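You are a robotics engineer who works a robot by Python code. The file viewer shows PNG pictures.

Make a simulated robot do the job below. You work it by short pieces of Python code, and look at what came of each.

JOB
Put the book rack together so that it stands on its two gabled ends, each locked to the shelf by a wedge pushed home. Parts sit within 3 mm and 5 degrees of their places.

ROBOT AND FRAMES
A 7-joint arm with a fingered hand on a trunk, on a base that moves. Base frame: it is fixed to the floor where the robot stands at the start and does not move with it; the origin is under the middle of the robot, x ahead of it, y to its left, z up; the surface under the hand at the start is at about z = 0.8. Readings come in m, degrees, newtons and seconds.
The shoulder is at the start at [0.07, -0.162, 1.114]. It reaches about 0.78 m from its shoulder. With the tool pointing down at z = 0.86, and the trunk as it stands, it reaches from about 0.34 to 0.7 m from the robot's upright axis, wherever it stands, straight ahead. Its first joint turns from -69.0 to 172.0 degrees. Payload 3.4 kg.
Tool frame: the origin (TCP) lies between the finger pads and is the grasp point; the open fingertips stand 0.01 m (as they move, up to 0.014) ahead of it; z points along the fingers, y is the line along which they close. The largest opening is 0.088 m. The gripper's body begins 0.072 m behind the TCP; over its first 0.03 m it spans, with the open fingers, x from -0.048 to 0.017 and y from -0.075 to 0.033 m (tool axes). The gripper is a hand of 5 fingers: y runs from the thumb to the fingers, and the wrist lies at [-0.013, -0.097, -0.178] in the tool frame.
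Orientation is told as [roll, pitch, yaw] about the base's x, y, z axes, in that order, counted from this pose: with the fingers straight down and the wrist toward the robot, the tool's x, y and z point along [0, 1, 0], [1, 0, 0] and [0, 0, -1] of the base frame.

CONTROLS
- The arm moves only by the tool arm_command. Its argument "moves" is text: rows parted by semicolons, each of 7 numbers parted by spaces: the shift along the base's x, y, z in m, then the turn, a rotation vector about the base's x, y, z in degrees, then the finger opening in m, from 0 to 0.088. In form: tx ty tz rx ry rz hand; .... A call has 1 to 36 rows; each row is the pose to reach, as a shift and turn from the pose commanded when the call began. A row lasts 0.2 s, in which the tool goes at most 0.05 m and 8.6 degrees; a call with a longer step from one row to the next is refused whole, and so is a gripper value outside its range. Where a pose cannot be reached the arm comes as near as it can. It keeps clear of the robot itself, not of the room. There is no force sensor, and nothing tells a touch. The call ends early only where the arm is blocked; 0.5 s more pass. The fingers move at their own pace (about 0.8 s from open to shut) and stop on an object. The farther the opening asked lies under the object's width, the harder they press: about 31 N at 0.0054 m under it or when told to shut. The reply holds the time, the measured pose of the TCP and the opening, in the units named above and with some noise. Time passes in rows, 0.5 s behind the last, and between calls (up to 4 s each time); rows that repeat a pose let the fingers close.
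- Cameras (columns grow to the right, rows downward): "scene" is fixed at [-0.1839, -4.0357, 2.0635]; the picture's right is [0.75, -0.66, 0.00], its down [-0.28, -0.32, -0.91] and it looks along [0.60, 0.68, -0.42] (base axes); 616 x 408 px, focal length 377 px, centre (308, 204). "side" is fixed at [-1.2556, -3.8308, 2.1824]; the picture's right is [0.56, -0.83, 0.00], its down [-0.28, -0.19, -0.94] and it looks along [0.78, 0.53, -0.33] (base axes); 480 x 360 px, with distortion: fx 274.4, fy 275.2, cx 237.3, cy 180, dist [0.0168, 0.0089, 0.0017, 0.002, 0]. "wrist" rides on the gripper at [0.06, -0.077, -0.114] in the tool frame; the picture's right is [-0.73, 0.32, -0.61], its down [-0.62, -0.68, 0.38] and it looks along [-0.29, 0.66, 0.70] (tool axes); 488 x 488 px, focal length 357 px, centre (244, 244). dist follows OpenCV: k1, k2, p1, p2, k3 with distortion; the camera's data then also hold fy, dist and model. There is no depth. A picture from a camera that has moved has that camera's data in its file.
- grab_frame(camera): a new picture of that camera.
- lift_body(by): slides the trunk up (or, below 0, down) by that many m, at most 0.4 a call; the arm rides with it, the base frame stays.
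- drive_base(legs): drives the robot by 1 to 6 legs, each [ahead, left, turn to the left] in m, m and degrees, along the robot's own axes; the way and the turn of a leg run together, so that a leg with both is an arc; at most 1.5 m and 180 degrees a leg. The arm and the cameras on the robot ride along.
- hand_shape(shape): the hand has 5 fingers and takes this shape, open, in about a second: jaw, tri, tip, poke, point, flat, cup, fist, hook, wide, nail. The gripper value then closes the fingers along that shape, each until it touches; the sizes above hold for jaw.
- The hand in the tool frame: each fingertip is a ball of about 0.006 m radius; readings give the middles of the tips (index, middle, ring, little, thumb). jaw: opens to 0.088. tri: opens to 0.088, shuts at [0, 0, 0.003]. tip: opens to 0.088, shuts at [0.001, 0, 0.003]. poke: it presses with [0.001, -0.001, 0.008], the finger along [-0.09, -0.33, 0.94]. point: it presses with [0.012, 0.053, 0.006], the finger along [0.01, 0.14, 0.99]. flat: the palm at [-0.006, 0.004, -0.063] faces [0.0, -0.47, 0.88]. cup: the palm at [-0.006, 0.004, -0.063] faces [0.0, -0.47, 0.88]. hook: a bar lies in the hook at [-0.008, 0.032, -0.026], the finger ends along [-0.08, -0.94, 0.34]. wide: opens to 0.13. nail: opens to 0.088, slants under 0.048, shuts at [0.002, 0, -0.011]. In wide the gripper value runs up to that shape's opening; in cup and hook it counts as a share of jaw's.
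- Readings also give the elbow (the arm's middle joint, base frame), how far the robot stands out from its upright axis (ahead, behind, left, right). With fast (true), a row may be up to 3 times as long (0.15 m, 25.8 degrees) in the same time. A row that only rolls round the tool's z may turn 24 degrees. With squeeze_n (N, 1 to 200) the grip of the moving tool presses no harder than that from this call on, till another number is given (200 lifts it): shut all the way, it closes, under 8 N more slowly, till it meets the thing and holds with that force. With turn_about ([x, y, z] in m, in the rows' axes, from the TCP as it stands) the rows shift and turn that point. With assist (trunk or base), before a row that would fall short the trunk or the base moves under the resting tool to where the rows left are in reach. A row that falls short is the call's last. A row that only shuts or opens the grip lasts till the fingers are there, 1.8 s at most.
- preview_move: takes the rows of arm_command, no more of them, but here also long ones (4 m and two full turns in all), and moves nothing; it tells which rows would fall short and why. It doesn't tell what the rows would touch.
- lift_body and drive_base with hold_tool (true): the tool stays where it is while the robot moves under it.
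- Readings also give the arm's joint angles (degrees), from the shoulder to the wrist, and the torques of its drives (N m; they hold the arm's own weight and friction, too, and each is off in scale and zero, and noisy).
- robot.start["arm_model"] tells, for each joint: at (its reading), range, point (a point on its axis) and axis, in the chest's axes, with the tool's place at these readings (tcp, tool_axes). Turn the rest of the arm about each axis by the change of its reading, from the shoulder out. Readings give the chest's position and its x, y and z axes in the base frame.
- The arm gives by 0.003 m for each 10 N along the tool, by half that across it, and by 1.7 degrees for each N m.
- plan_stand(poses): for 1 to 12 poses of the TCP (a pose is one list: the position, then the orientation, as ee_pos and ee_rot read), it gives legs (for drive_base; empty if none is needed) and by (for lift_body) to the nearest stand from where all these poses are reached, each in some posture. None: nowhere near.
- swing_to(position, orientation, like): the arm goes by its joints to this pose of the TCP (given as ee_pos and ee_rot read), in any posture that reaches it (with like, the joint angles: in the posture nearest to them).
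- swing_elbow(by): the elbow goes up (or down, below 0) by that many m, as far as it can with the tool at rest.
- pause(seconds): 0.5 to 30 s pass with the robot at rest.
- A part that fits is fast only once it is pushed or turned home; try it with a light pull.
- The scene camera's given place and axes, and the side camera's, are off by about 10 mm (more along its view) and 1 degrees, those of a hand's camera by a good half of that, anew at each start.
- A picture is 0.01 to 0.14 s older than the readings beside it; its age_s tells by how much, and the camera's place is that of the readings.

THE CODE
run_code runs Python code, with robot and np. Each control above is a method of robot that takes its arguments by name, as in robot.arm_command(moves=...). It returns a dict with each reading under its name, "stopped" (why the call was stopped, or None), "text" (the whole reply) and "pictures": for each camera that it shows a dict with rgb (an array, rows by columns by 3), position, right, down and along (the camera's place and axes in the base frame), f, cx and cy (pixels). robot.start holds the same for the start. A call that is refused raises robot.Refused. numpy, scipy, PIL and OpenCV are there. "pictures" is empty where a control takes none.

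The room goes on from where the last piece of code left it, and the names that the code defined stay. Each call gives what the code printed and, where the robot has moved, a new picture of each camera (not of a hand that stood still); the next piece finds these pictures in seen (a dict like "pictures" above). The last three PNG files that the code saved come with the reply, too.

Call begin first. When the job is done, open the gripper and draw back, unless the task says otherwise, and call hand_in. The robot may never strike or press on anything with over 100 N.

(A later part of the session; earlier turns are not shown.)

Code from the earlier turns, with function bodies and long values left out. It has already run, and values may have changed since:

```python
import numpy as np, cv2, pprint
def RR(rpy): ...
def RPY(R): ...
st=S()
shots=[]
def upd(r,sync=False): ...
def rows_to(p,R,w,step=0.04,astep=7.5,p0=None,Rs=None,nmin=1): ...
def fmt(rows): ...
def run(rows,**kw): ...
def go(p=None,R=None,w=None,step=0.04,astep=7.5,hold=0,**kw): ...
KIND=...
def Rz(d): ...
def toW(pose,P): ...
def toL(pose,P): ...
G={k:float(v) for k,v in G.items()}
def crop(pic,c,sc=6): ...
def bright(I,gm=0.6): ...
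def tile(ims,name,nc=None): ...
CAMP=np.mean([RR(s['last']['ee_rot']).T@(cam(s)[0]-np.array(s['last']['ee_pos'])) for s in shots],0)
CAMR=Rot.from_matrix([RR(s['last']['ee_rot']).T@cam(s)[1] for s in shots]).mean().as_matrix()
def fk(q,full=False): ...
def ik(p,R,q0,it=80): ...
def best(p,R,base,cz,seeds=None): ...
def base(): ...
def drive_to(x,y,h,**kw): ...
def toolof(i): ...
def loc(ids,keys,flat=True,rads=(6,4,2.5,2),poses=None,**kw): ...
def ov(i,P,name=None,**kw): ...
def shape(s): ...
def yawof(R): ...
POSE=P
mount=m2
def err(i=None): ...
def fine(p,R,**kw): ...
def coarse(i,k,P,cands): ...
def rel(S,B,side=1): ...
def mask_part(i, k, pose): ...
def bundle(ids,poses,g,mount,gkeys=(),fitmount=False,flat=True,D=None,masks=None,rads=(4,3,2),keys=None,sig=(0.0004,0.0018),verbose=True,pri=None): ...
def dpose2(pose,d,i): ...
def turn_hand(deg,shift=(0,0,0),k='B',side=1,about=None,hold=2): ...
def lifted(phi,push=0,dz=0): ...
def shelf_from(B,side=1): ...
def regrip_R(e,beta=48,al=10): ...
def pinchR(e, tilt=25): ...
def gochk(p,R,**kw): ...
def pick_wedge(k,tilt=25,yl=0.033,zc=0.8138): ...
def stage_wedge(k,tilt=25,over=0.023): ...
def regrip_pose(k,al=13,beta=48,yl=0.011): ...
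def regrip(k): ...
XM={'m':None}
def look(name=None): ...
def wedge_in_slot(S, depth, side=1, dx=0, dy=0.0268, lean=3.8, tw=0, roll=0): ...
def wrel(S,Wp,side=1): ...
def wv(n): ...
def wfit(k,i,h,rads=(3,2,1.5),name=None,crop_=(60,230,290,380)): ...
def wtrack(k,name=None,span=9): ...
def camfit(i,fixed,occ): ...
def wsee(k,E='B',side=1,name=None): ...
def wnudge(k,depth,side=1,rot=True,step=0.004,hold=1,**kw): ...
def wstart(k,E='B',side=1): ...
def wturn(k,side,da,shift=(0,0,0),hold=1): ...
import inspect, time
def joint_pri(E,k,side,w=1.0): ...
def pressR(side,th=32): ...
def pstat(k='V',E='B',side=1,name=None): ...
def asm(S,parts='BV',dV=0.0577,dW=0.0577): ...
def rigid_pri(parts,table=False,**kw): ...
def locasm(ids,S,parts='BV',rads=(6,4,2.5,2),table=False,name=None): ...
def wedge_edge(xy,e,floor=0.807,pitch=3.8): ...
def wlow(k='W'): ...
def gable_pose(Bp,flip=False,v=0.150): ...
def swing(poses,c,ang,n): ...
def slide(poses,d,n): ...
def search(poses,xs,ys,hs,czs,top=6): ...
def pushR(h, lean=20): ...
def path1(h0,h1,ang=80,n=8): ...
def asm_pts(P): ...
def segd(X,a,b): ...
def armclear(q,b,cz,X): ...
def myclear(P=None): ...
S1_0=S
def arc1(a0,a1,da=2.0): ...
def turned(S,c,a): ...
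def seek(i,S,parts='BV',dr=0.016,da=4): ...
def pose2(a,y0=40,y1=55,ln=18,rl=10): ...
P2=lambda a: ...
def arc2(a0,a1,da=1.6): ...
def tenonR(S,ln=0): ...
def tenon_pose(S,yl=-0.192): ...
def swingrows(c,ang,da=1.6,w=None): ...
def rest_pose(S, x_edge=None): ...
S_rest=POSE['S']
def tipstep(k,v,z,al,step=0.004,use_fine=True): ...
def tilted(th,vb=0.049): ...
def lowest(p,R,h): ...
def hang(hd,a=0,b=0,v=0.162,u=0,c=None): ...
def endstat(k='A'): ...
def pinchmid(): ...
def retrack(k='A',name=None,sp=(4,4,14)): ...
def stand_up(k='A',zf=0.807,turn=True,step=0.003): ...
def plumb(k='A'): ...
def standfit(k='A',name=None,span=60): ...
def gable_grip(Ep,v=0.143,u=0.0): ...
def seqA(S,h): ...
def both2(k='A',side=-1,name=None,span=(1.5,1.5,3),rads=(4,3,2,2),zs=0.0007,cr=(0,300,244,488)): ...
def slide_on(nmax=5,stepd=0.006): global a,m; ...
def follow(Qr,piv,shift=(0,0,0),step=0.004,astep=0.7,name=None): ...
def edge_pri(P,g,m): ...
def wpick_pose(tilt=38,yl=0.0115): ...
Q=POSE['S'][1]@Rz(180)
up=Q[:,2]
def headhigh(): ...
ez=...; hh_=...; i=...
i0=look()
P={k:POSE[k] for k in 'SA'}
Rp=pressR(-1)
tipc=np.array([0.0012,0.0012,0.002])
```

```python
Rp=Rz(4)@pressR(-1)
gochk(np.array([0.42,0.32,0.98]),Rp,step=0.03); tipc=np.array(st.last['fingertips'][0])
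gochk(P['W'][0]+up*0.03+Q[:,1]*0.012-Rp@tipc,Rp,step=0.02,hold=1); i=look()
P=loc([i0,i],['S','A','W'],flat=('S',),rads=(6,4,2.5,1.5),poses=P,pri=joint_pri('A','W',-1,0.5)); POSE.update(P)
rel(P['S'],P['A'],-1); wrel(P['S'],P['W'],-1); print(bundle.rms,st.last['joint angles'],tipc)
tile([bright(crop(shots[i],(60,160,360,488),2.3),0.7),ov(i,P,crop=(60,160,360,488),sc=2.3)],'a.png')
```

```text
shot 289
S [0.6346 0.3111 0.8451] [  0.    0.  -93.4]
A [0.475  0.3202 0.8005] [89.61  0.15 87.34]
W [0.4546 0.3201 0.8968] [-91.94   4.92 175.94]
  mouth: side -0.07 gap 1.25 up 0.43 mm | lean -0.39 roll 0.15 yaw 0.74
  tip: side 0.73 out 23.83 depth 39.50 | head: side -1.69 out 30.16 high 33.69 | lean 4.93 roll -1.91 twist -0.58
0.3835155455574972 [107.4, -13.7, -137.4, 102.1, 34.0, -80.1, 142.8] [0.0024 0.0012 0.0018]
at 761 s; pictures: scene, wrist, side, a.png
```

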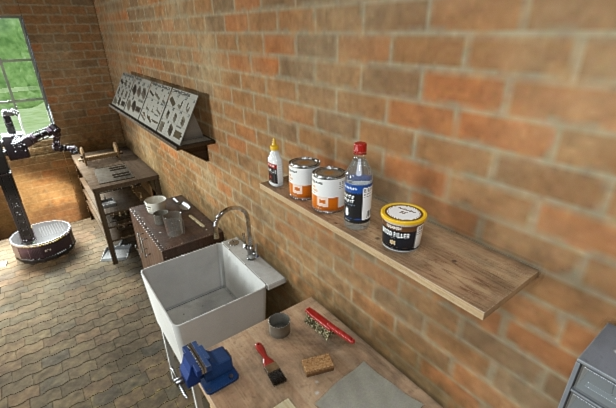

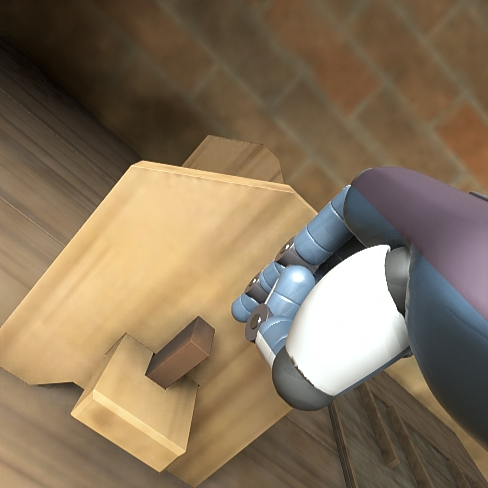

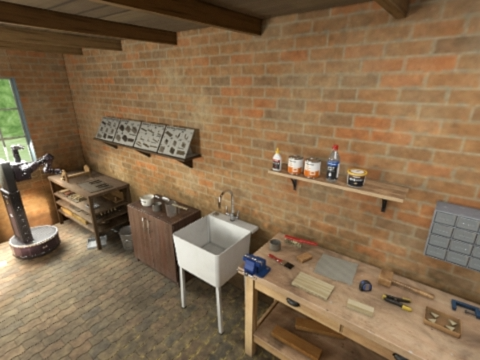

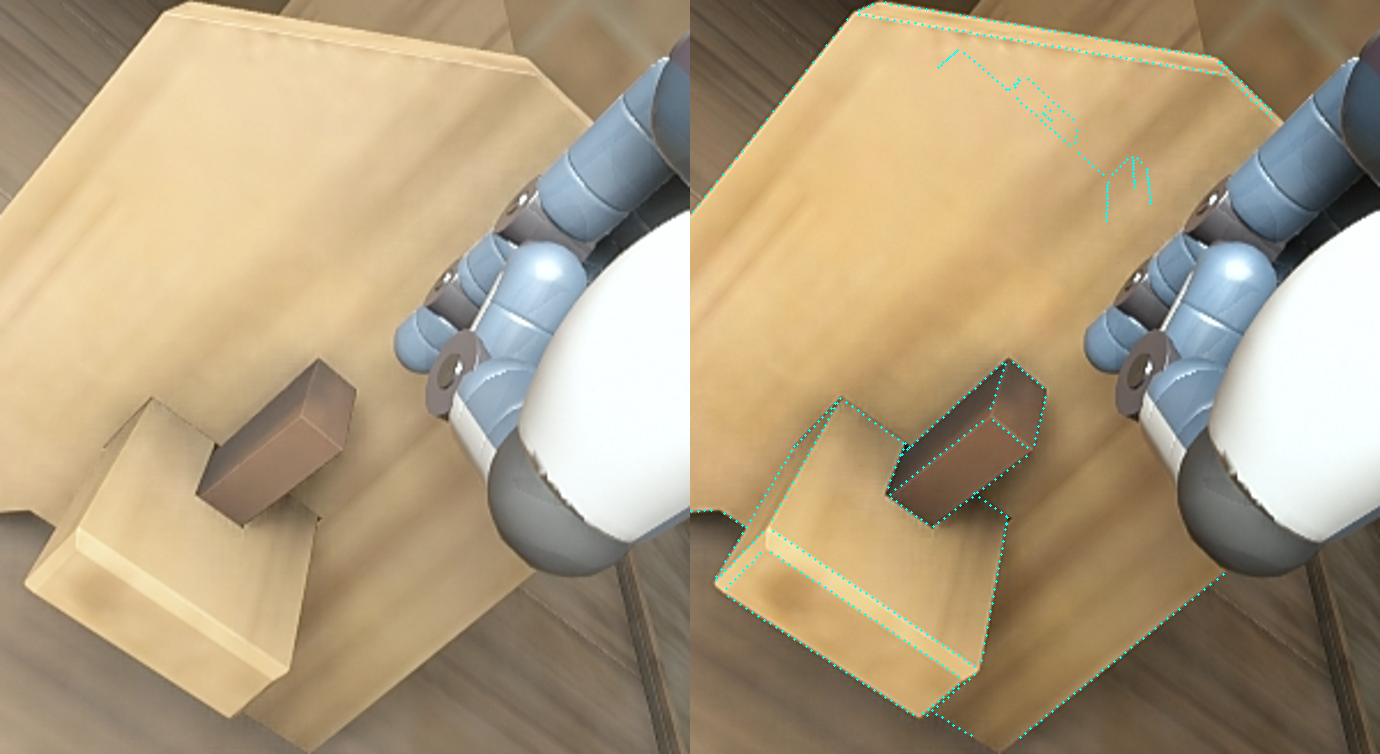

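```python
head=POSE['W'][0]
go(head+up*0.012-Rp@tipc,Rp,step=0.01,hold=1)
fine(head+up*0.007-Q[:,1]*0.0005-Rp@tipc,Rp,step=0.004,hold=1)
P=pstat('W','A',-1)
def tiprel(k='W'):
    p,Rt=toolof(len(shots)-1); return toL(POSE[k],p+Rt@np.array(st.last['fingertips'][0]))
for n in range(5):
    tr=tiprel(); lat=POSE['W'][1]@np.array([-np.clip(tr[0]-0.001,-0.001,0.001),0,-np.clip(tr[2],-0.0012,0.0012)]) if err()[0][2]<0.004 else 0
    go(st.p-up*0.003+lat,step=0.002,hold=1); P=pstat('W','A',-1,name='a.png')
```

```text
shot 290
  mouth: side 0.24 gap 0.83 up 0.57 mm | lean 1.76 roll 0.17 yaw -0.11
  tip: side 0.04 out 24.03 depth 41.69 | head: side -0.87 out 28.28 high 31.68 | lean 3.32 roll -0.71 twist 0.02
   tilt -0.56 tip in head [ 2.9 -7.5  0.9] err [-1.5 -1.6  1.7] T [12.68, 1.29, 2.94, -2.09] finger [0.0024, 0.0012, 0.0018]
shot 291
  mouth: side 0.17 gap 0.67 up 0.42 mm | lean 1.68 roll 0.16 yaw -0.13
  tip: side 0.22 out 23.67 depth 41.71 | head: side -0.72 out 28.39 high 31.63 | lean 3.69 roll -0.73 twist -0.11
   tilt -0.59 tip in head [ 2.2 -4.2 -0.4] err [-1.3 -0.9  1.3] T [13.0, 1.69, 2.73, -2.07] finger [0.0024, 0.0012, 0.0018]
shot 292
  mouth: side 0.20 gap 0.62 up 0.42 mm | lean 1.73 roll 0.11 yaw -0.14
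  tip: side 0.12 out 23.61 depth 46.89 | head: side -0.51 out 28.41 high 26.45 | lean 3.74 roll -0.51 twist -0.53
   tilt -0.58 tip in head [ 1.7 -8.2  0.1] err [-1.5  0.2  3.3] T [11.51, 3.07, 1.91, -1.68] finger [0.0024, 0.0012, 0.0018]
shot 293
  mouth: side 0.30 gap 0.98 up 0.42 mm | lean 2.09 roll 0.04 yaw -0.17
  tip: side 0.03 out 23.43 depth 48.01 | head: side -0.74 out 28.69 high 25.29 | lean 4.10 roll -0.62 twist -0.50
   tilt -0.26 tip in head [ 1.5 -7.7  0.3] err [-2.6 -0.6  4.4] T [11.21, 2.5, 2.05, -1.94] finger [0.0024, 0.0012, 0.0018]
shot 294
  mouth: side 0.24 gap 0.88 up 0.51 mm | lean 1.67 roll 0.11 yaw -0.22
  tip: side 0.17 out 23.78 depth 44.22 | head: side -0.92 out 28.50 high 29.12 | lean 3.68 roll -0.86 twist -0.13
   tilt -0.29 tip in head [ 2.3 -3.7  0.2] err [-2.8 -0.2  6.2] T [10.5, 2.02, 1.49, -1.88] finger [0.0024, 0.0012, 0.0018]
shot 295
  mouth: side 0.27 gap 0.81 up 0.54 mm | lean 1.54 roll 0.10 yaw -0.20
  tip: side 0.03 out 23.85 depth 44.76 | head: side -0.90 out 28.47 high 28.59 | lean 3.60 roll -0.73 twist -0.10
   tilt -0.26 tip in head [ 2.6 -3.8  0.1] err [-3.6 -0.1  8.7] T [6.59, 1.62, 0.37, -0.85] finger [0.0024, 0.0012, 0.0018]
at 767 s; pictures: scene, wrist, side, a.png
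```

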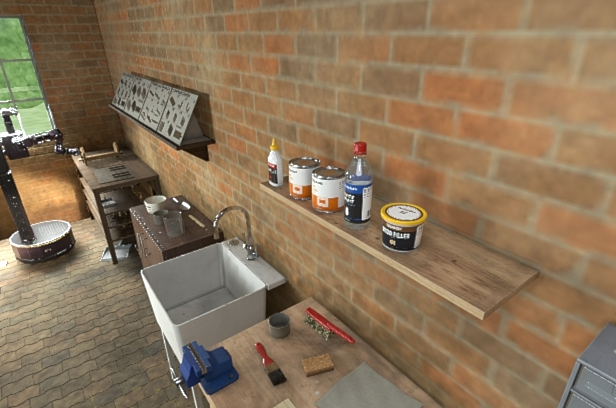

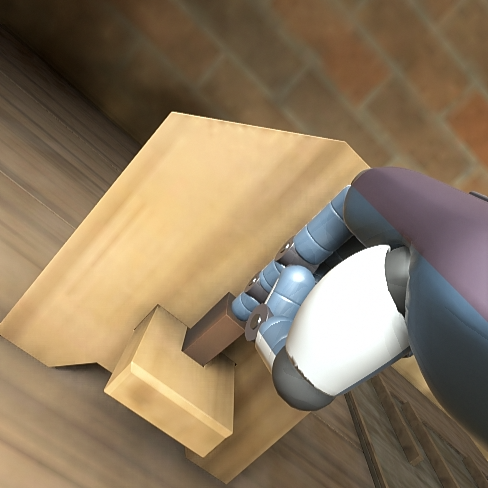

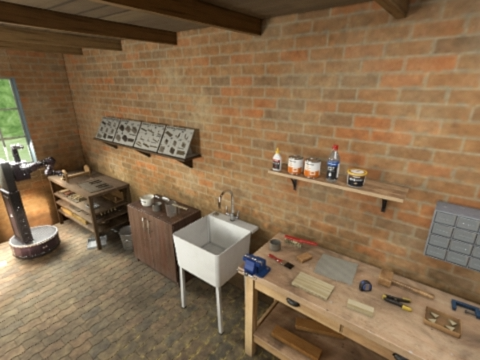

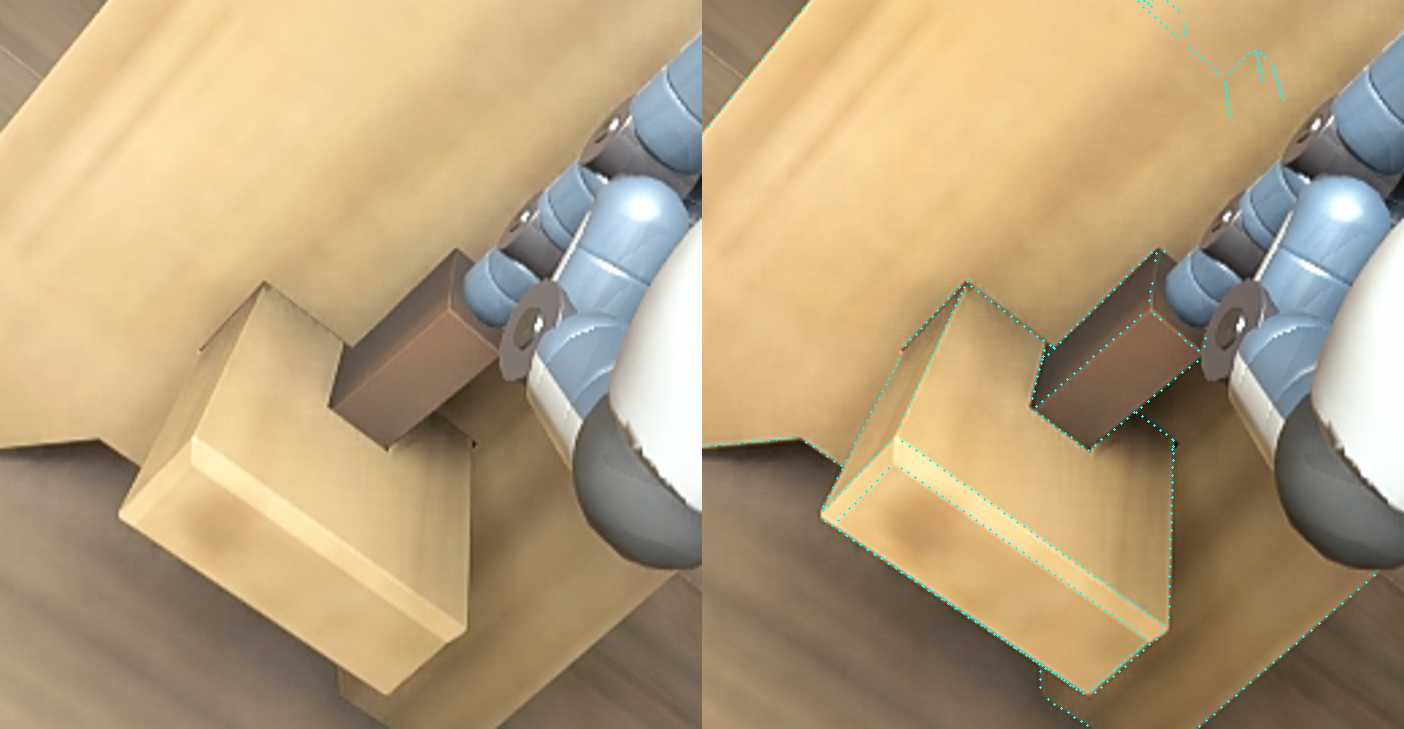

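```python
print('last time', st.last['time'], 'shots', len(shots), st.p, st.last['ee_pos'])
P=pstat('W','A',-1)
def whigh(k='W'): return (POSE[k][0]-POSE['S'][0])@POSE['S'][1][:,2]-G['sT']
if abs(whigh()-0.0286)<0.006 and abs(tiprel()[2])<0.003:
    for n in range(4):
        go(st.p-up*0.003,step=0.002,hold=1); P=pstat('W','A',-1,name='a.png')
        if err()[0][2]>0.0155 or abs(tiprel()[2])>0.004 or tiprel()[0]>0.007: break
```

```text
last time 767.1 shots 296 [0.4566 0.3183 0.8876] [0.4542, 0.3195, 0.8968]
shot 296
  mouth: side 0.26 gap 0.86 up 0.54 mm | lean 1.56 roll 0.07 yaw -0.21
  tip: side -0.07 out 23.98 depth 44.53 | head: side -0.87 out 28.49 high 28.83 | lean 3.51 roll -0.63 twist -0.10
   tilt -0.24 tip in head [ 2.6 -3.6  0.2] err [-3.6 -0.1  8.7] T [6.59, 1.62, 0.37, -0.85] finger [0.0024, 0.0012, 0.0018]
shot 297
  mouth: side 0.24 gap 0.85 up 0.47 mm | lean 1.55 roll 0.05 yaw -0.23
  tip: side 0.21 out 23.70 depth 44.52 | head: side -0.91 out 28.50 high 28.82 | lean 3.74 roll -0.87 twist -0.12
   tilt -0.13 tip in head [ 0.7 -2.5  0.2] err [-3.6  0.2 12. ] T [4.04, 1.14, -0.31, -0.19] finger [0.0018, 0.0029, 0.0034]
shot 298
  mouth: side 0.27 gap 0.79 up 0.41 mm | lean 1.94 roll 0.06 yaw -0.24
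  tip: side -0.26 out 23.90 depth 46.06 | head: side -0.62 out 28.77 high 27.28 | lean 3.80 roll -0.28 twist 0.20
   tilt -0.27 tip in head [1.7 1.6 0. ] err [-1.5  0.9  8.8] T [7.31, 1.79, 0.3, -0.34] finger [0.0021, 0.0015, 0.0023]
shot 299
  mouth: side 0.23 gap 0.56 up 0.56 mm | lean 0.39 roll -0.00 yaw -0.34
  tip: side 0.11 out 24.38 depth 51.53 | head: side -0.74 out 28.36 high 21.86 | lean 3.10 roll -0.67 twist -0.31
   tilt 0.23 tip in head [ 2.7 -3.6 -0.2] err [-3.2  0.2 11.7] T [5.85, 2.27, -0.36, -0.34] finger [0.0021, 0.0015, 0.0023]
shot 300
  mouth: side 0.22 gap -0.09 up 0.53 mm | lean -0.08 roll 0.04 yaw -0.23
  tip: side 0.10 out 23.82 depth 51.40 | head: side -0.60 out 28.41 high 21.95 | lean 3.58 roll -0.55 twist -0.31
   tilt -0.27 tip in head [ 2.  -4.   0.9] err [-4.4  1.2 13.8] T [3.07, 2.39, -1.65, -0.18] finger [0.0016, 0.0035, 0.0025]
at 771 s; pictures: scene, wrist, side, a.png
```

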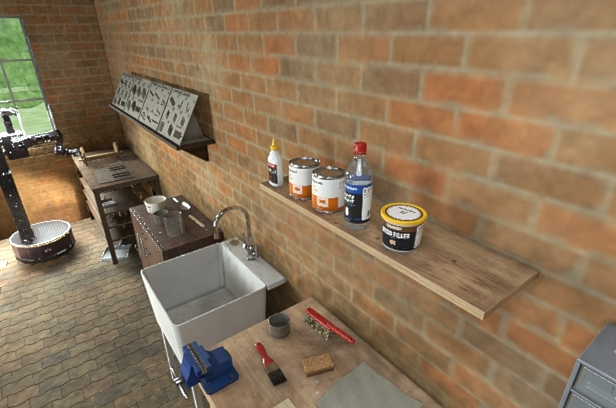

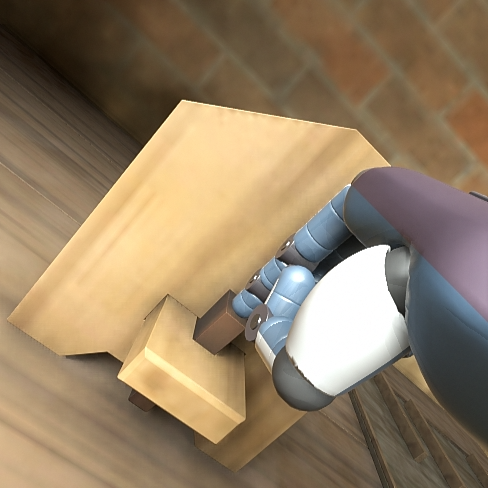

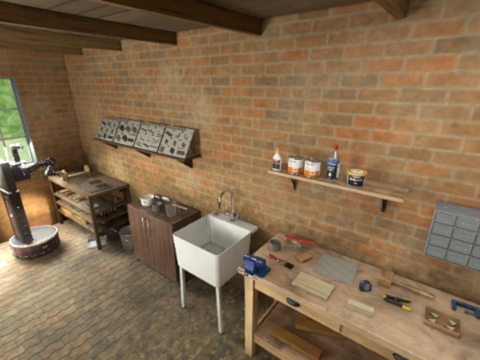

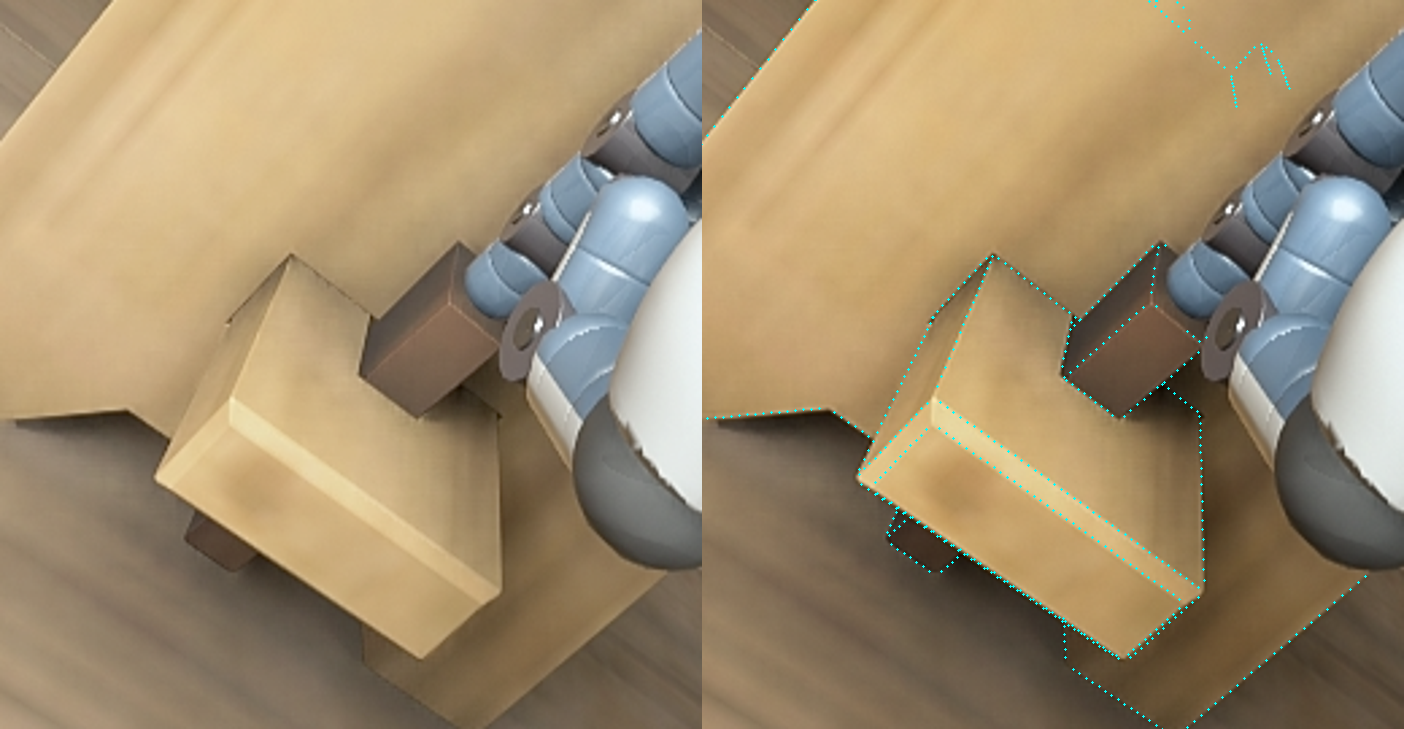

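```python
def force(j0,j1):
    l0,l1=shots[j0]['last'],shots[j1]['last']; q=np.array(l1['joint angles']); p,R,pts,ax_=fk(q,True)
    J=np.cross(ax_,p-pts); dT=np.array(l0['joint torques'])-np.array(l1['joint torques'])
    F=np.linalg.lstsq(J,dT,rcond=None)[0]; return F.round(1),J[:,2].round(2),dT.round(1)
print('W',force(291,300)); print('V',force(147,157))
def geom(ids,k,pose,keys,flat):
    P,g,D,m=bundle(ids,{k:pose},G,mount,gkeys=keys,flat=flat,rads=(5,3,2,1.5,1.5),verbose=False)
    print(k,ids,{q:round(g[q]*1e3,2) for q in keys},'sd',(bundle.sd[6:6+len(keys)]*1e3).round(2),'rms %.2f n %d'%(bundle.rms,bundle.n)); return P,g
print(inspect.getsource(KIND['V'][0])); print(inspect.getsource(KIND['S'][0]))
geom([165,166,167],'W',(np.array([0.6115,-0.161,0.8476]),Rz(-39.5)),('w0','w1','wL'),True)
# wedge V as it lay staged on End A
P=None
for j in (104,):
    c0=[(np.array([0.612+dx,-0.161+dy,0.8475]),Rz(-40+da)) for dx in np.arange(-0.008,0.0081,0.001) for dy in np.arange(-0.008,0.0081,0.001) for da in (-3,-1.5,0,1.5,3)]
    pv,s=coarse(j,'V',{'V':c0[len(c0)//2]},c0); print(pv[0],s)
geom([103,104,106],'V',pv,('w0','w1','wL'),True)
```

```text
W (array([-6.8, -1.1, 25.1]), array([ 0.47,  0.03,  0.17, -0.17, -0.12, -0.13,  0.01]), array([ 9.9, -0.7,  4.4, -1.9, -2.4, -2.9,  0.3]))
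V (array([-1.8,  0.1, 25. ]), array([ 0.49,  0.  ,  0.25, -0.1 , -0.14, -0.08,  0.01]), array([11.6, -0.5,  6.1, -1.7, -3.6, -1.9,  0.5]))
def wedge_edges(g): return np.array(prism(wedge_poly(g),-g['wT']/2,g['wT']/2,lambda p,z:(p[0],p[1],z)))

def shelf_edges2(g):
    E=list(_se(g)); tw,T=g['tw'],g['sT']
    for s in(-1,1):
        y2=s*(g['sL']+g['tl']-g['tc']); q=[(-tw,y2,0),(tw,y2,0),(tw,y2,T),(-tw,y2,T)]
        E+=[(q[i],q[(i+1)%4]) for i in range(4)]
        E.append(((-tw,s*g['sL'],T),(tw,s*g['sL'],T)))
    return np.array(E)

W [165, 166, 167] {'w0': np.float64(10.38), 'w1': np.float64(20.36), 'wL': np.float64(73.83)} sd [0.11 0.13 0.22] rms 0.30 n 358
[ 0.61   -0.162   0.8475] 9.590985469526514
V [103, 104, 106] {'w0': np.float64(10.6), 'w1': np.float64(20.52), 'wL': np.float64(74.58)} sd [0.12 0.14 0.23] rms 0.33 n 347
at 771 s; pictures: none, as the robot has not moved
```

```python
def geom2(ids,poses,keys,fitkeys,flat=False):
    P,g,D,m=bundle(ids,poses,G,mount,gkeys=keys,keys=fitkeys,flat=flat,rads=(5,3,2,1.5,1.5),verbose=False)
    n=6*len(fitkeys); print(ids,{q:round(float(g[q])*1e3,2) for q in keys},'sd',(bundle.sd[n:n+len(keys)]*1e3).round(2),'rms %.2f n %d'%(bundle.rms,bundle.n)); return P,g
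print('side -1')
P,g=geom2([206,207],{'S':S_rest},('h0','h1','h1b','hw','tl'),['S'])
P,g=geom2([182],{'S':S1_0},('h0','h1','hw','tl'),['S'])
tile([bright(crop(shots[207],(75,235,200,335),7),0.9)],'a.png')
print('side +1')
for j in (26,27,28,29): print(j,shots[j]['last']['ee_pos'],shots[j]['last']['ee_rot'])
tile([crop(shots[j],(0,0,488,488),1) for j in (26,28,64)],'b.png')
```

```text
side -1
[206, 207] {'h0': 16.04, 'h1': 36.0, 'h1b': 33.37, 'hw': 6.58, 'tl': 62.33} sd [0.13 0.16 3.   0.07 0.12] rms 0.35 n 583
[182] {'h0': 16.19, 'h1': 35.37, 'hw': 6.36, 'tl': 61.9} sd [0.49 0.58 0.25 0.49] rms 0.27 n 237
side +1
26 [0.5582, 0.5212, 0.8798] [0.1, 0.0, 25.7]
27 [0.3117, 0.3792, 0.819] [0.2, -0.2, 71.3]
28 [0.3613, 0.1672, 0.9281] [0.1, 0.0, 69.9]
29 [0.4198, 0.1579, 0.9987] [-0.1, 0.0, 44.8]
at 771 s; pictures: a.png, b.png
```

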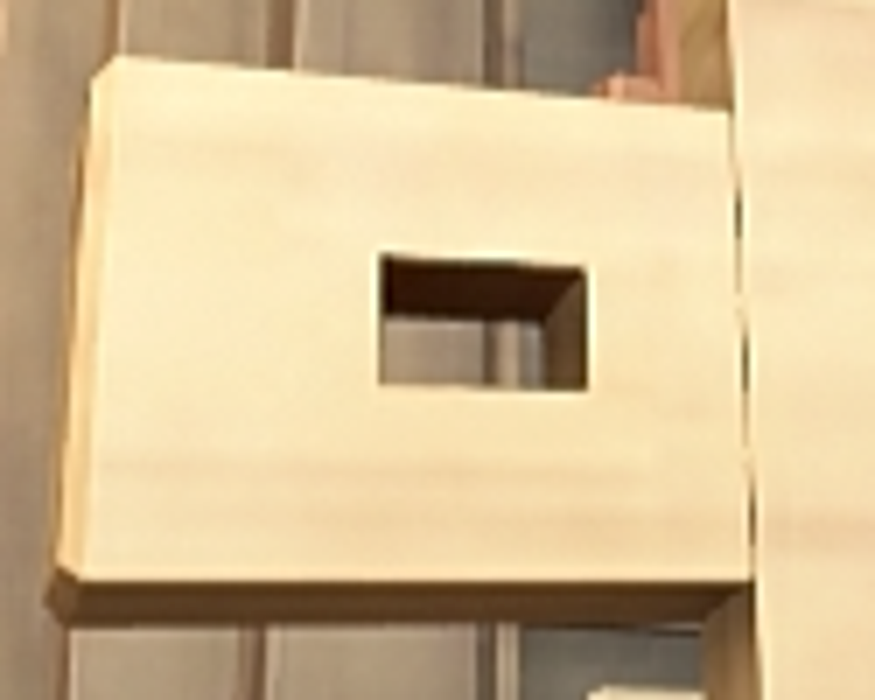

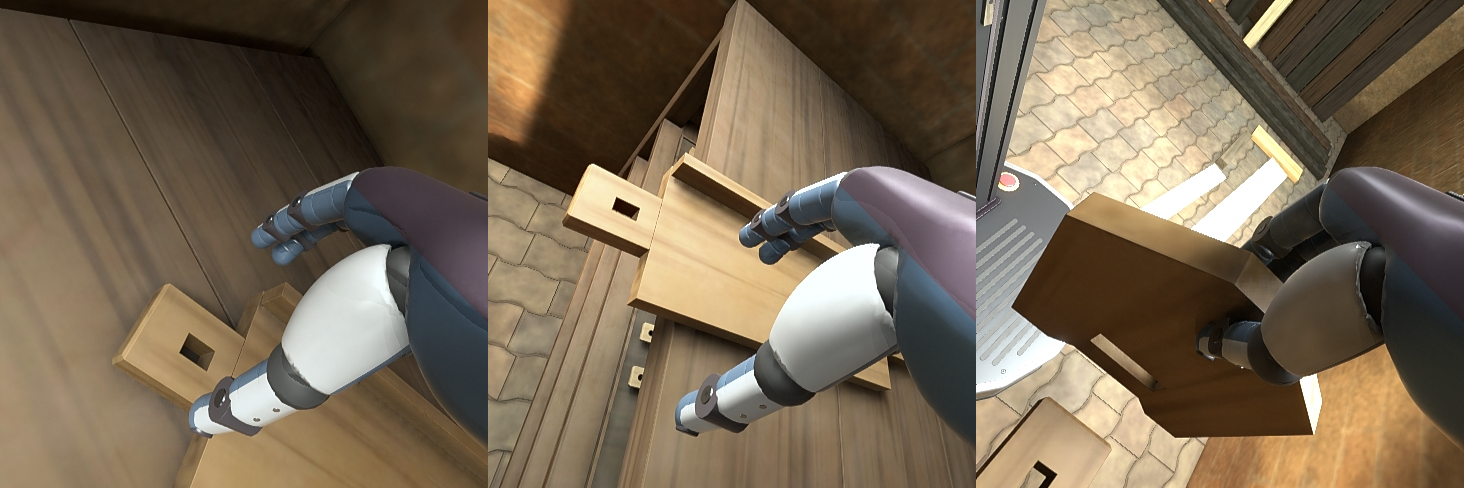

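```python
Q=POSE['S'][1]@Rz(180)
def ftxt(): return 'F %s'%force(291,len(shots)-1)[0]
upd(robot.pause(seconds=2)); P=pstat('W','A',-1); print(ftxt())
p0w=st.p.copy()
for n in range(2):
    rows=[(p0w+Q[:,1]*d,st.R,st.w) for d in (-0.0015,-0.0015,0.0015,0.0015,-0.0015,-0.0015,0,0)]
    run(rows); P=pstat('W','A',-1); print(ftxt())
    if whigh()<0.0200: break
if whigh()>0.0200:
    go(st.p-up*0.002,step=0.001,hold=2); P=pstat('W','A',-1,name='a.png'); print(ftxt())
```

```text
shot 301
  mouth: side 0.22 gap 0.43 up 0.59 mm | lean 0.34 roll 0.05 yaw -0.32
  tip: side 0.04 out 24.05 depth 51.70 | head: side -0.68 out 28.53 high 21.66 | lean 3.49 roll -0.57 twist -0.26
   tilt 0.17 tip in head [ 2.8 -2.9 -0.5] err [-3.   1.3 13.9] T [2.13, 2.66, -1.67, 0.61] finger [0.0018, 0.001, 0.0029]
F [-4.4  0.5 25.3]
shot 302
  mouth: side 0.25 gap 0.26 up 0.37 mm | lean 0.33 roll 0.07 yaw -0.01
  tip: side -0.02 out 23.99 depth 51.78 | head: side -0.70 out 28.57 high 21.57 | lean 3.58 roll -0.54 twist -0.16
   tilt 0.21 tip in head [ 2.9 -2.8 -0.4] err [-3.9  0.1 14.2] T [2.6, 2.26, -1.35, 0.06] finger [0.0018, 0.001, 0.0029]
F [-6.  -1.1 25.2]
shot 303
  mouth: side 0.19 gap 0.38 up 0.59 mm | lean 0.22 roll 0.07 yaw -0.33
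  tip: side 0.09 out 24.30 depth 51.40 | head: side -0.72 out 28.41 high 21.98 | lean 3.20 roll -0.64 twist -0.22
   tilt 0.11 tip in head [ 3.5 -3.  -0.9] err [-4.1  0.4 14.6] T [1.85, 2.14, -2.21, 0.33] finger [0.0018, 0.001, 0.0029]
F [-6.2 -0.9 27.3]
shot 304
  mouth: side 0.22 gap 0.44 up 0.53 mm | lean 0.33 roll 0.02 yaw -0.33
  tip: side 0.12 out 24.05 depth 51.76 | head: side -0.69 out 28.52 high 21.60 | lean 3.49 roll -0.65 twist -0.25
   tilt 0.28 tip in head [ 2.8 -3.  -0.8] err [-4.1  1.1 16.3] T [0.16, 2.79, -2.16, 1.76] finger [0.0018, 0.001, 0.0029]
F [-2.9  1.2 28.6]
at 778 s; pictures: scene, wrist, side, a.png
```

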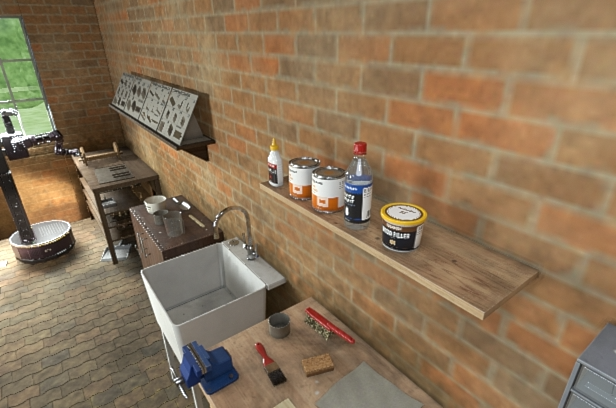

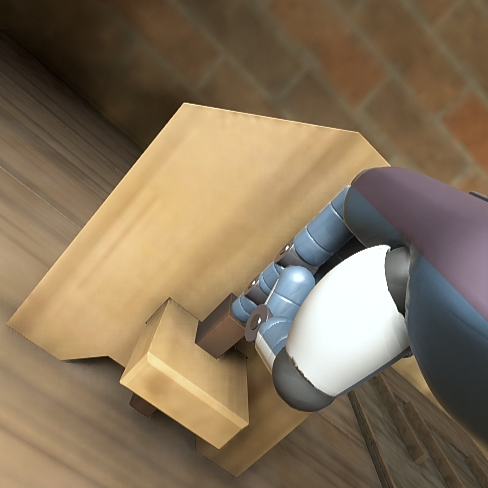

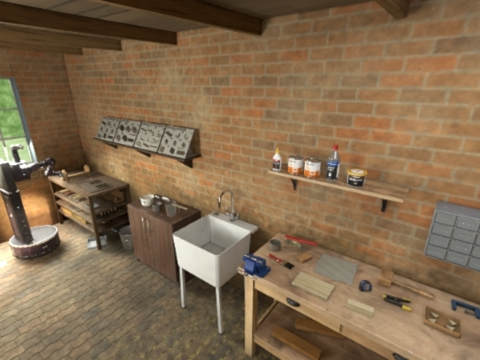

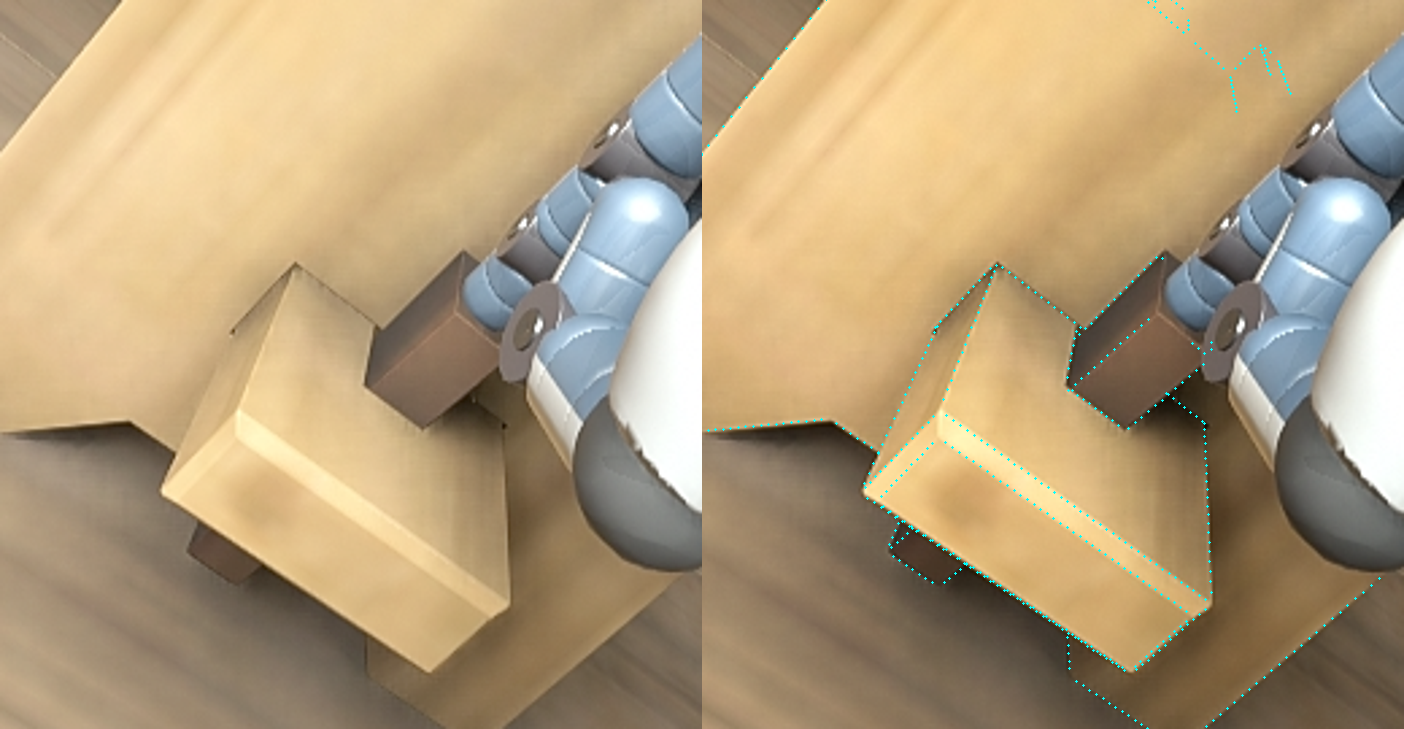

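```python
go(st.p+up*0.02,step=0.004,hold=0)
go(st.p+up*0.02+Q[:,1]*0.015,step=0.015,hold=2); i1=look()
gochk(st.p+[-0.005,-0.03,0.01],Rz(35)@st.R,step=0.02,astep=6,hold=2); i2=look()
S0=(np.r_[POSE['S'][0][:2],0.8455],Rz(yawof(POSE['S'][1])))
S0=seek(i1,S0,parts='AW',dr=0.008,da=1.6)
P=asm(S0,'AW',dW=0.0517)
P=loc([i1,i2],['S','A','W'],flat=('S',),rads=(6,4,2.5,1.5,1.5),poses=P,pri=joint_pri('A','W',-1,0.3)); POSE.update(P)
rel(P['S'],P['A'],-1); wrel(P['S'],P['W'],-1); print(bundle.rms,bundle.n)
tile([ov(j,P,crop=(0,140,340,488),sc=2.2) for j in (i1,i2)],'a.png')
```

```text
shot 305
shot 306
S [0.6394 0.3102 0.8458] [ -0.     0.   -93.19]
A [0.4806 0.3189 0.8011] [89.75  0.11 86.6 ]
W [0.4608 0.3196 0.8857] [-90.07   6.08 176.17]
  mouth: side -0.11 gap 0.28 up 0.31 mm | lean -0.25 roll 0.11 yaw -0.22
  tip: side -0.61 out 21.05 depth 51.21 | head: side -0.60 out 28.84 high 21.87 | lean 6.08 roll -0.03 twist -0.64
0.36905417766470466 876
at 782 s; pictures: scene, wrist, side, a.png
```

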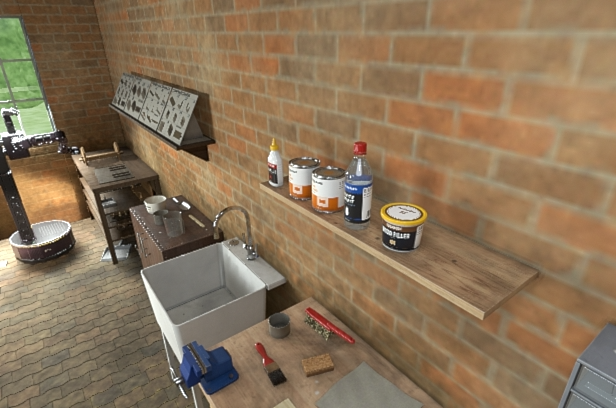

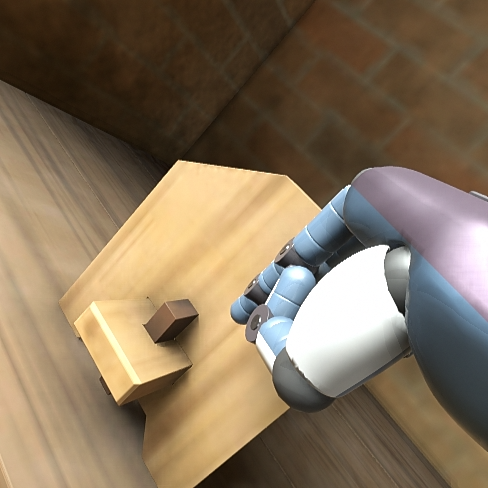

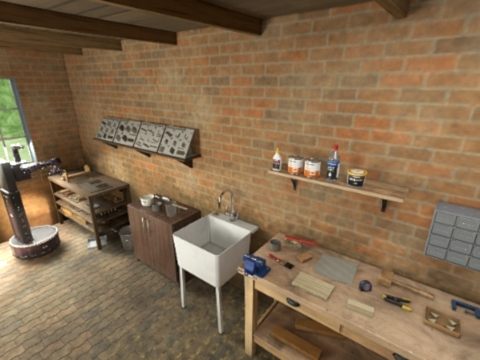

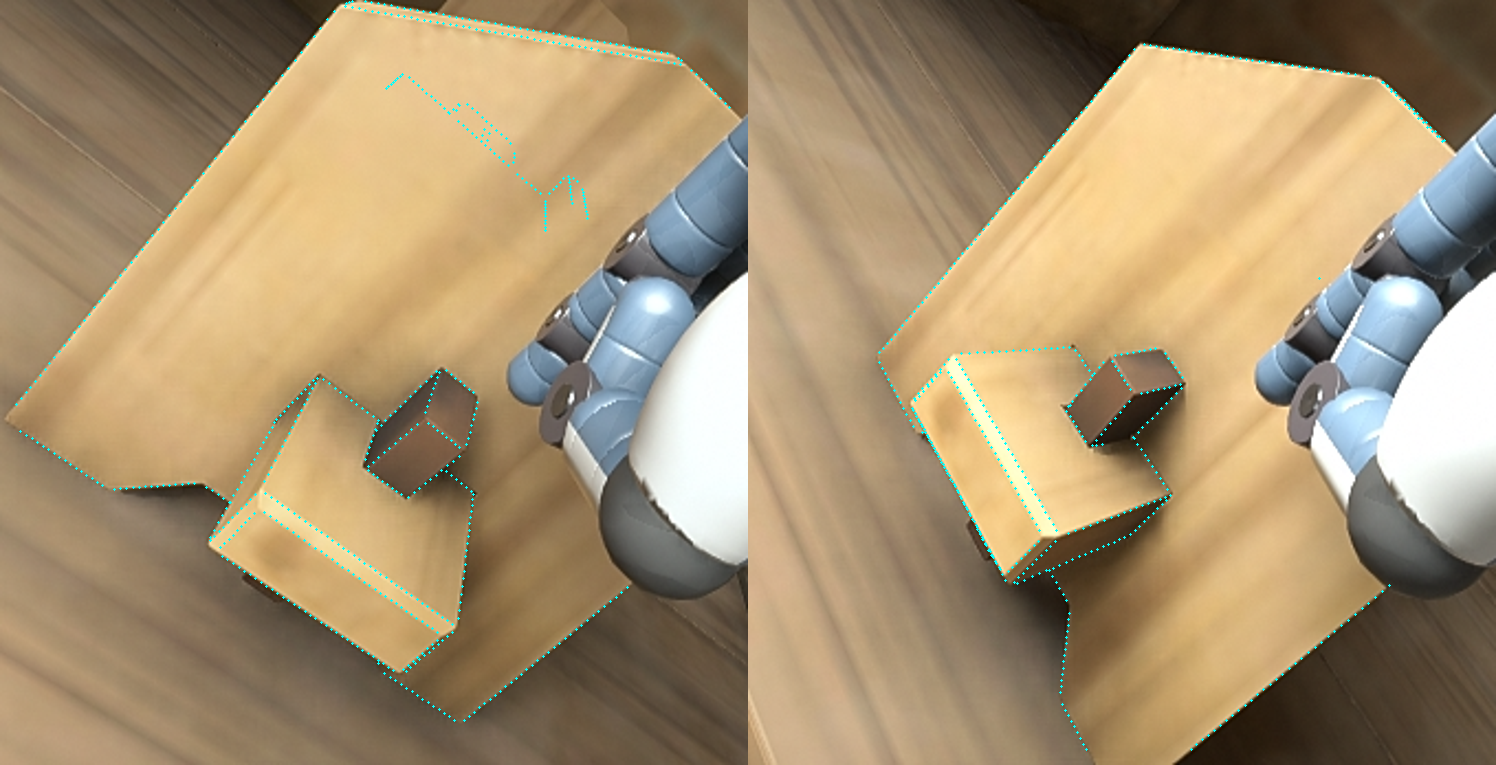

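```python
POSE.update(asm(POSE['S'],'BV'))
gochk(st.p+[-0.01,-0.02,0.06],st.R,step=0.03)
gochk(np.array([0.45,0.22,1.07]),[0,-15,45],step=0.035)
drive_to(0.085,0.12,0); drive_to(0.085,0.12,30); print(st.p,RPY(st.R),st.last['chest position'])
def camview(target,campos,roll_yaw):
    pass
Vh=POSE['V'][0]; print(Vh)
def lookpose(target,R,dist,px=(150,300)):
    M=R@CAMR; d=M@np.array([(px[0]-244)/357,(px[1]-244)/357,1]); d/=np.linalg.norm(d)
    return target-d*dist-R@CAMP,R
for e_ in ([0,-20,70],[0,-25,85],[10,-25,75],[20,-30,60]):
    p_,R_=lookpose(Vh+[0.005,0,-0.02],RR(e_),0.24); C=p_+R_@CAMP
    print(e_,p_.round(3),'cam',C.round(3),[x[0] for x in best(p_,R_,base(),1.17)])
```

```text
base [0.0806, 0.1173, -0.5] None [0.577, 0.261, 0.261, 0.321]
base [0.0839, 0.122, 30.8] None [0.576, 0.261, 0.261, 0.321]
[0.5414 0.4023 1.0696] [ -0.1 -15.1  75.8] [0.087, 0.117, 1.1696]
[0.8175 0.3003 0.8794]
[0, -20, 70] [0.815 0.238 0.94 ] cam [0.721 0.154 1.021] [31, 31, 23, 23, 23]
[0, -25, 85] [0.831 0.231 0.935] cam [0.761 0.119 1.005] []
[10, -25, 75] [0.835 0.228 0.931] cam [0.766 0.121 1.009] []
[20, -30, 60] [0.829 0.217 0.919] cam [0.749 0.113 0.991] []
at 790 s; pictures: scene, wrist, side
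```

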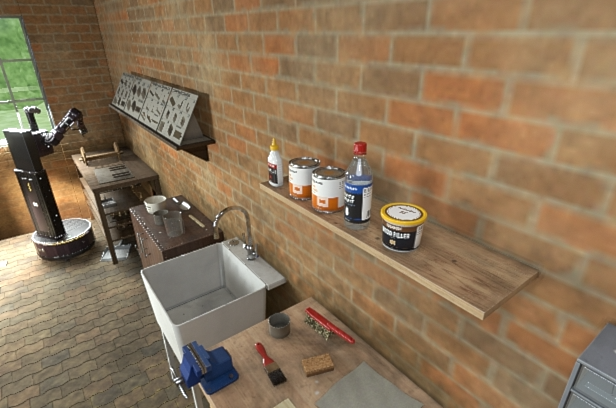

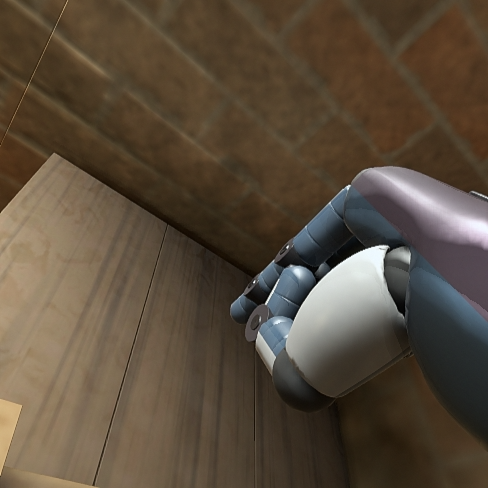

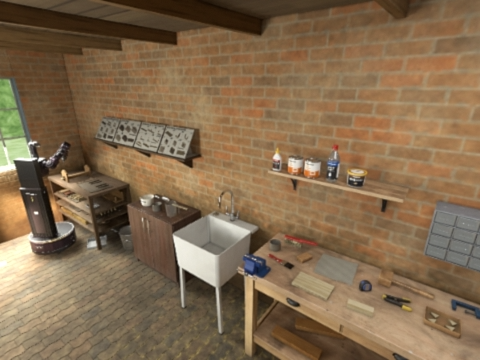

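```python
rng=np.random.default_rng(1)
ALL={k:POSE[k] for k in 'SABVW'}; XR=asm_pts(ALL); nB=POSE['S'][1][:,1]; oB=toW(POSE['S'],np.array([0,0.168,0]))
HB=np.array([[x,y,z] for x in (-0.05,-0.015,0.022) for y in (-0.05,0,0.037) for z in (-0.11,-0.06,-0.012)]+[[0,0,0.01]])
def handclear(p,R):
    X=p+HB@R.T; return min(np.linalg.norm(XR[None]-X[:,None],axis=2).min(),X[:,2].min()-0.825,0.985-X[:,0].max())
q0=st.last['joint angles']; outs=[]
for n in range(1500):
    e_=[rng.uniform(-35,50),rng.uniform(-50,30),rng.uniform(30,130)]; px=(rng.uniform(50,200),rng.uniform(150,440)); dist=rng.uniform(0.2,0.3)
    p_,R_=lookpose(Vh+[0.0,0,-0.02],RR(e_),dist,px); C=p_+R_@CAMP
    if (C-oB)@nB<0.012 or handclear(p_,R_)<0.03: continue
    for bb,cz in (((0.10,0.12,45),1.12),((0.10,0.12,65),1.12),((0.10,0.22,55),1.12)):
        q,e,m_=ik(Rz(bb[2]).T@(p_-[bb[0],bb[1],cz]),Rz(bb[2]).T@R_,[70,70,-90,50,110,-30,-40],it=40)
        if e<0.002 and m_>6: outs.append((round(float(m_)),bb,np.round(e_),np.round(px),round(dist,2),p_.round(3),C.round(3),round(float((C-oB)@nB),3),round(float(handclear(p_,R_)),3),armclear(q,bb,cz,XR),q.round()))
outs.sort(key=lambda a:a[4]+(a[6][2]-0.88)*0.7-a[0]*0.002)
print(len(outs))
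for o in outs[:8]: print(o)
```

```text
0
at 790 s; pictures: none, as the robot has not moved
```

```python
outs=[]; cnt=[0,0,0]
stands=(((0.10,0.12,45),1.10),((0.10,0.15,70),1.10),((0.10,0.25,60),1.10),((0.10,0.15,70),1.02))
t0=time.time()
for n in range(6000):
    e_=[rng.uniform(-55,40),rng.uniform(-50,40),rng.uniform(20,140)]; px=(rng.uniform(40,210),rng.uniform(60,450)); dist=rng.uniform(0.2,0.38)
    p_,R_=lookpose(Vh+[0.0,0,-0.02],RR(e_),dist,px); C=p_+R_@CAMP; wr=p_+R_@[-0.013,-0.097,-0.178]
    if (C-oB)@nB<-0.012 or np.linalg.norm(wr-[0.28,0.12,1.08])>0.60 or wr[2]<0.89 or C[2]<0.86: cnt[0]+=1; continue
    if handclear(p_,R_)<0.028: cnt[1]+=1; continue
    cnt[2]+=1
    for bb,cz in stands:
        q,e,m_=ik(Rz(bb[2]).T@(p_-[bb[0],bb[1],cz]),Rz(bb[2]).T@R_,[70,70,-90,50,110,-30,-40],it=40)
        if e<0.002 and m_>4: outs.append((round(float(m_)),bb,cz,np.round(e_),np.round(px),round(dist,2),p_.round(3),C.round(3),round(float((C-oB)@nB),3),round(float(handclear(p_,R_)),3),armclear(q,bb,cz,XR),q.round()))
    if time.time()-t0>50: break
outs.sort(key=lambda a:a[5]+(a[7][2]-0.88)*0.5-a[0]*0.002-min(a[8],0.02)*3)
print(len(outs),cnt)
for o in outs[:8]: print(o)
```

```text
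58 [5754, 85, 161]
(19, (0.1, 0.15, 70), 1.1, array([-49.,  12., 118.]), array([170.,  62.]), 0.23, array([0.909, 0.241, 0.963]), array([0.832, 0.122, 1.009]), 0.034, 0.036, array([0.147, 0.147, 0.058, 0.101]), array([  75.,   91.,  -74.,   37.,  131.,  -62., -134.]))
(12, (0.1, 0.12, 45), 1.1, array([-49.,  12., 118.]), array([170.,  62.]), 0.23, array([0.909, 0.241, 0.963]), array([0.832, 0.122, 1.009]), 0.034, 0.036, array([0.168, 0.147, 0.058, 0.101]), array([  86.,   44.,  -55.,   14.,  100.,  -67., -134.]))
(25, (0.1, 0.12, 45), 1.1, array([-29.,  -5.,  92.]), array([163.,  80.]), 0.2, array([0.895, 0.215, 0.899]), array([0.789, 0.13 , 0.961]), -0.008, 0.037, array([0.175, 0.115, 0.038, 0.071]), array([ 71.,  52., -52.,  32., 102., -56., -91.]))
(7, (0.1, 0.25, 60), 1.1, array([-49.,  12., 118.]), array([170.,  62.]), 0.23, array([0.909, 0.241, 0.963]), array([0.832, 0.122, 1.009]), 0.034, 0.036, array([0.107, 0.142, 0.058, 0.101]), array([  67.,   82.,  -49.,   26.,  118.,  -74., -142.]))
(20, (0.1, 0.15, 70), 1.02, array([-29.,  -5.,  92.]), array([163.,  80.]), 0.2, array([0.895, 0.215, 0.899]), array([0.789, 0.13 , 0.961]), -0.008, 0.037, array([0.105, 0.115, 0.038, 0.071]), array([ 87.,  95., -79.,  43., 122., -61., -92.]))
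(22, (0.1, 0.15, 70), 1.1, array([-40.,   7., 105.]), array([115.,  68.]), 0.23, array([0.906, 0.241, 0.965]), array([0.809, 0.143, 1.023]), 0.011, 0.038, array([0.15 , 0.149, 0.061, 0.091]), array([  78.,   92.,  -72.,   43.,  119.,  -59., -108.]))
(18, (0.1, 0.25, 60), 1.1, array([-29.,  -5.,  92.]), array([163.,  80.]), 0.2, array([0.895, 0.215, 0.899]), array([0.789, 0.13 , 0.961]), -0.008, 0.037, array([0.105, 0.114, 0.038, 0.071]), array([  32.,   84.,  -33.,   30.,  135.,  -63., -111.]))
(19, (0.1, 0.12, 45), 1.1, array([-40.,   7., 105.]), array([115.,  68.]), 0.23, array([0.906, 0.241, 0.965]), array([0.809, 0.143, 1.023]), 0.011, 0.038, array([0.174, 0.149, 0.061, 0.091]), array([  86.,   47.,  -62.,   24.,   98.,  -62., -107.]))
at 790 s; pictures: none, as the robot has not moved
```

```python
gochk(np.array([0.60,0.25,1.09]),[0,-10,70],step=0.035)
gochk(np.array([0.62,-0.04,1.06]),[-10,-5,65],step=0.035)
drive_to(0.095,0.12,45); upd(robot.lift_body(by=1.10-st.last['chest position'][2]),True); print(st.p,myclear(ALL))
gochk(np.array([0.80,0.10,1.0]),[-30,0,95],step=0.03); print(myclear(ALL),st.last['joint angles'])
gochk(np.array([0.895,0.15,0.975]),[-38,5,103],step=0.03); print(myclear(ALL),st.last['joint angles'])
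gochk(np.array([0.903,0.225,0.96]),[-40,5,105],step=0.02,hold=2); j1=look(); print(myclear(ALL),st.last['joint angles'])
gochk(np.array([0.897,0.205,0.905]),[-31,-4,94],step=0.02,hold=2); j2=look(); print(myclear(ALL),st.last['joint angles'])
tile([bright(crop(shots[j],(20,0,300,240),2.7),0.6) for j in (j1,j2)],'b.png')
tile([ov(j,{k:POSE[k] for k in 'SBV'},crop=(20,0,300,240),sc=2.7) for j in (j1,j2)],'a.png')
```

```text
base [0.0954, 0.1159, 45.1] None [0.414, 0.261, 0.261, 0.533]
[0.6549 0.095  0.9917] [0.262 0.307 0.206 0.244]
[0.26  0.27  0.158 0.235] [126.5, 86.8, -116.5, 79.9, 110.3, -58.1, -72.0]
[0.232 0.211 0.112 0.168] [107.3, 63.1, -116.8, 41.7, 138.6, -53.9, -108.2]
shot 307
[0.2   0.154 0.063 0.098] [98.3, 51.5, -110.9, 30.5, 141.8, -52.2, -111.6]
shot 308
[0.193 0.126 0.042 0.083] [90.2, 55.0, -104.2, 31.9, 143.7, -48.8, -101.1]
at 804 s; pictures: scene, wrist, side, b.png, a.png
```

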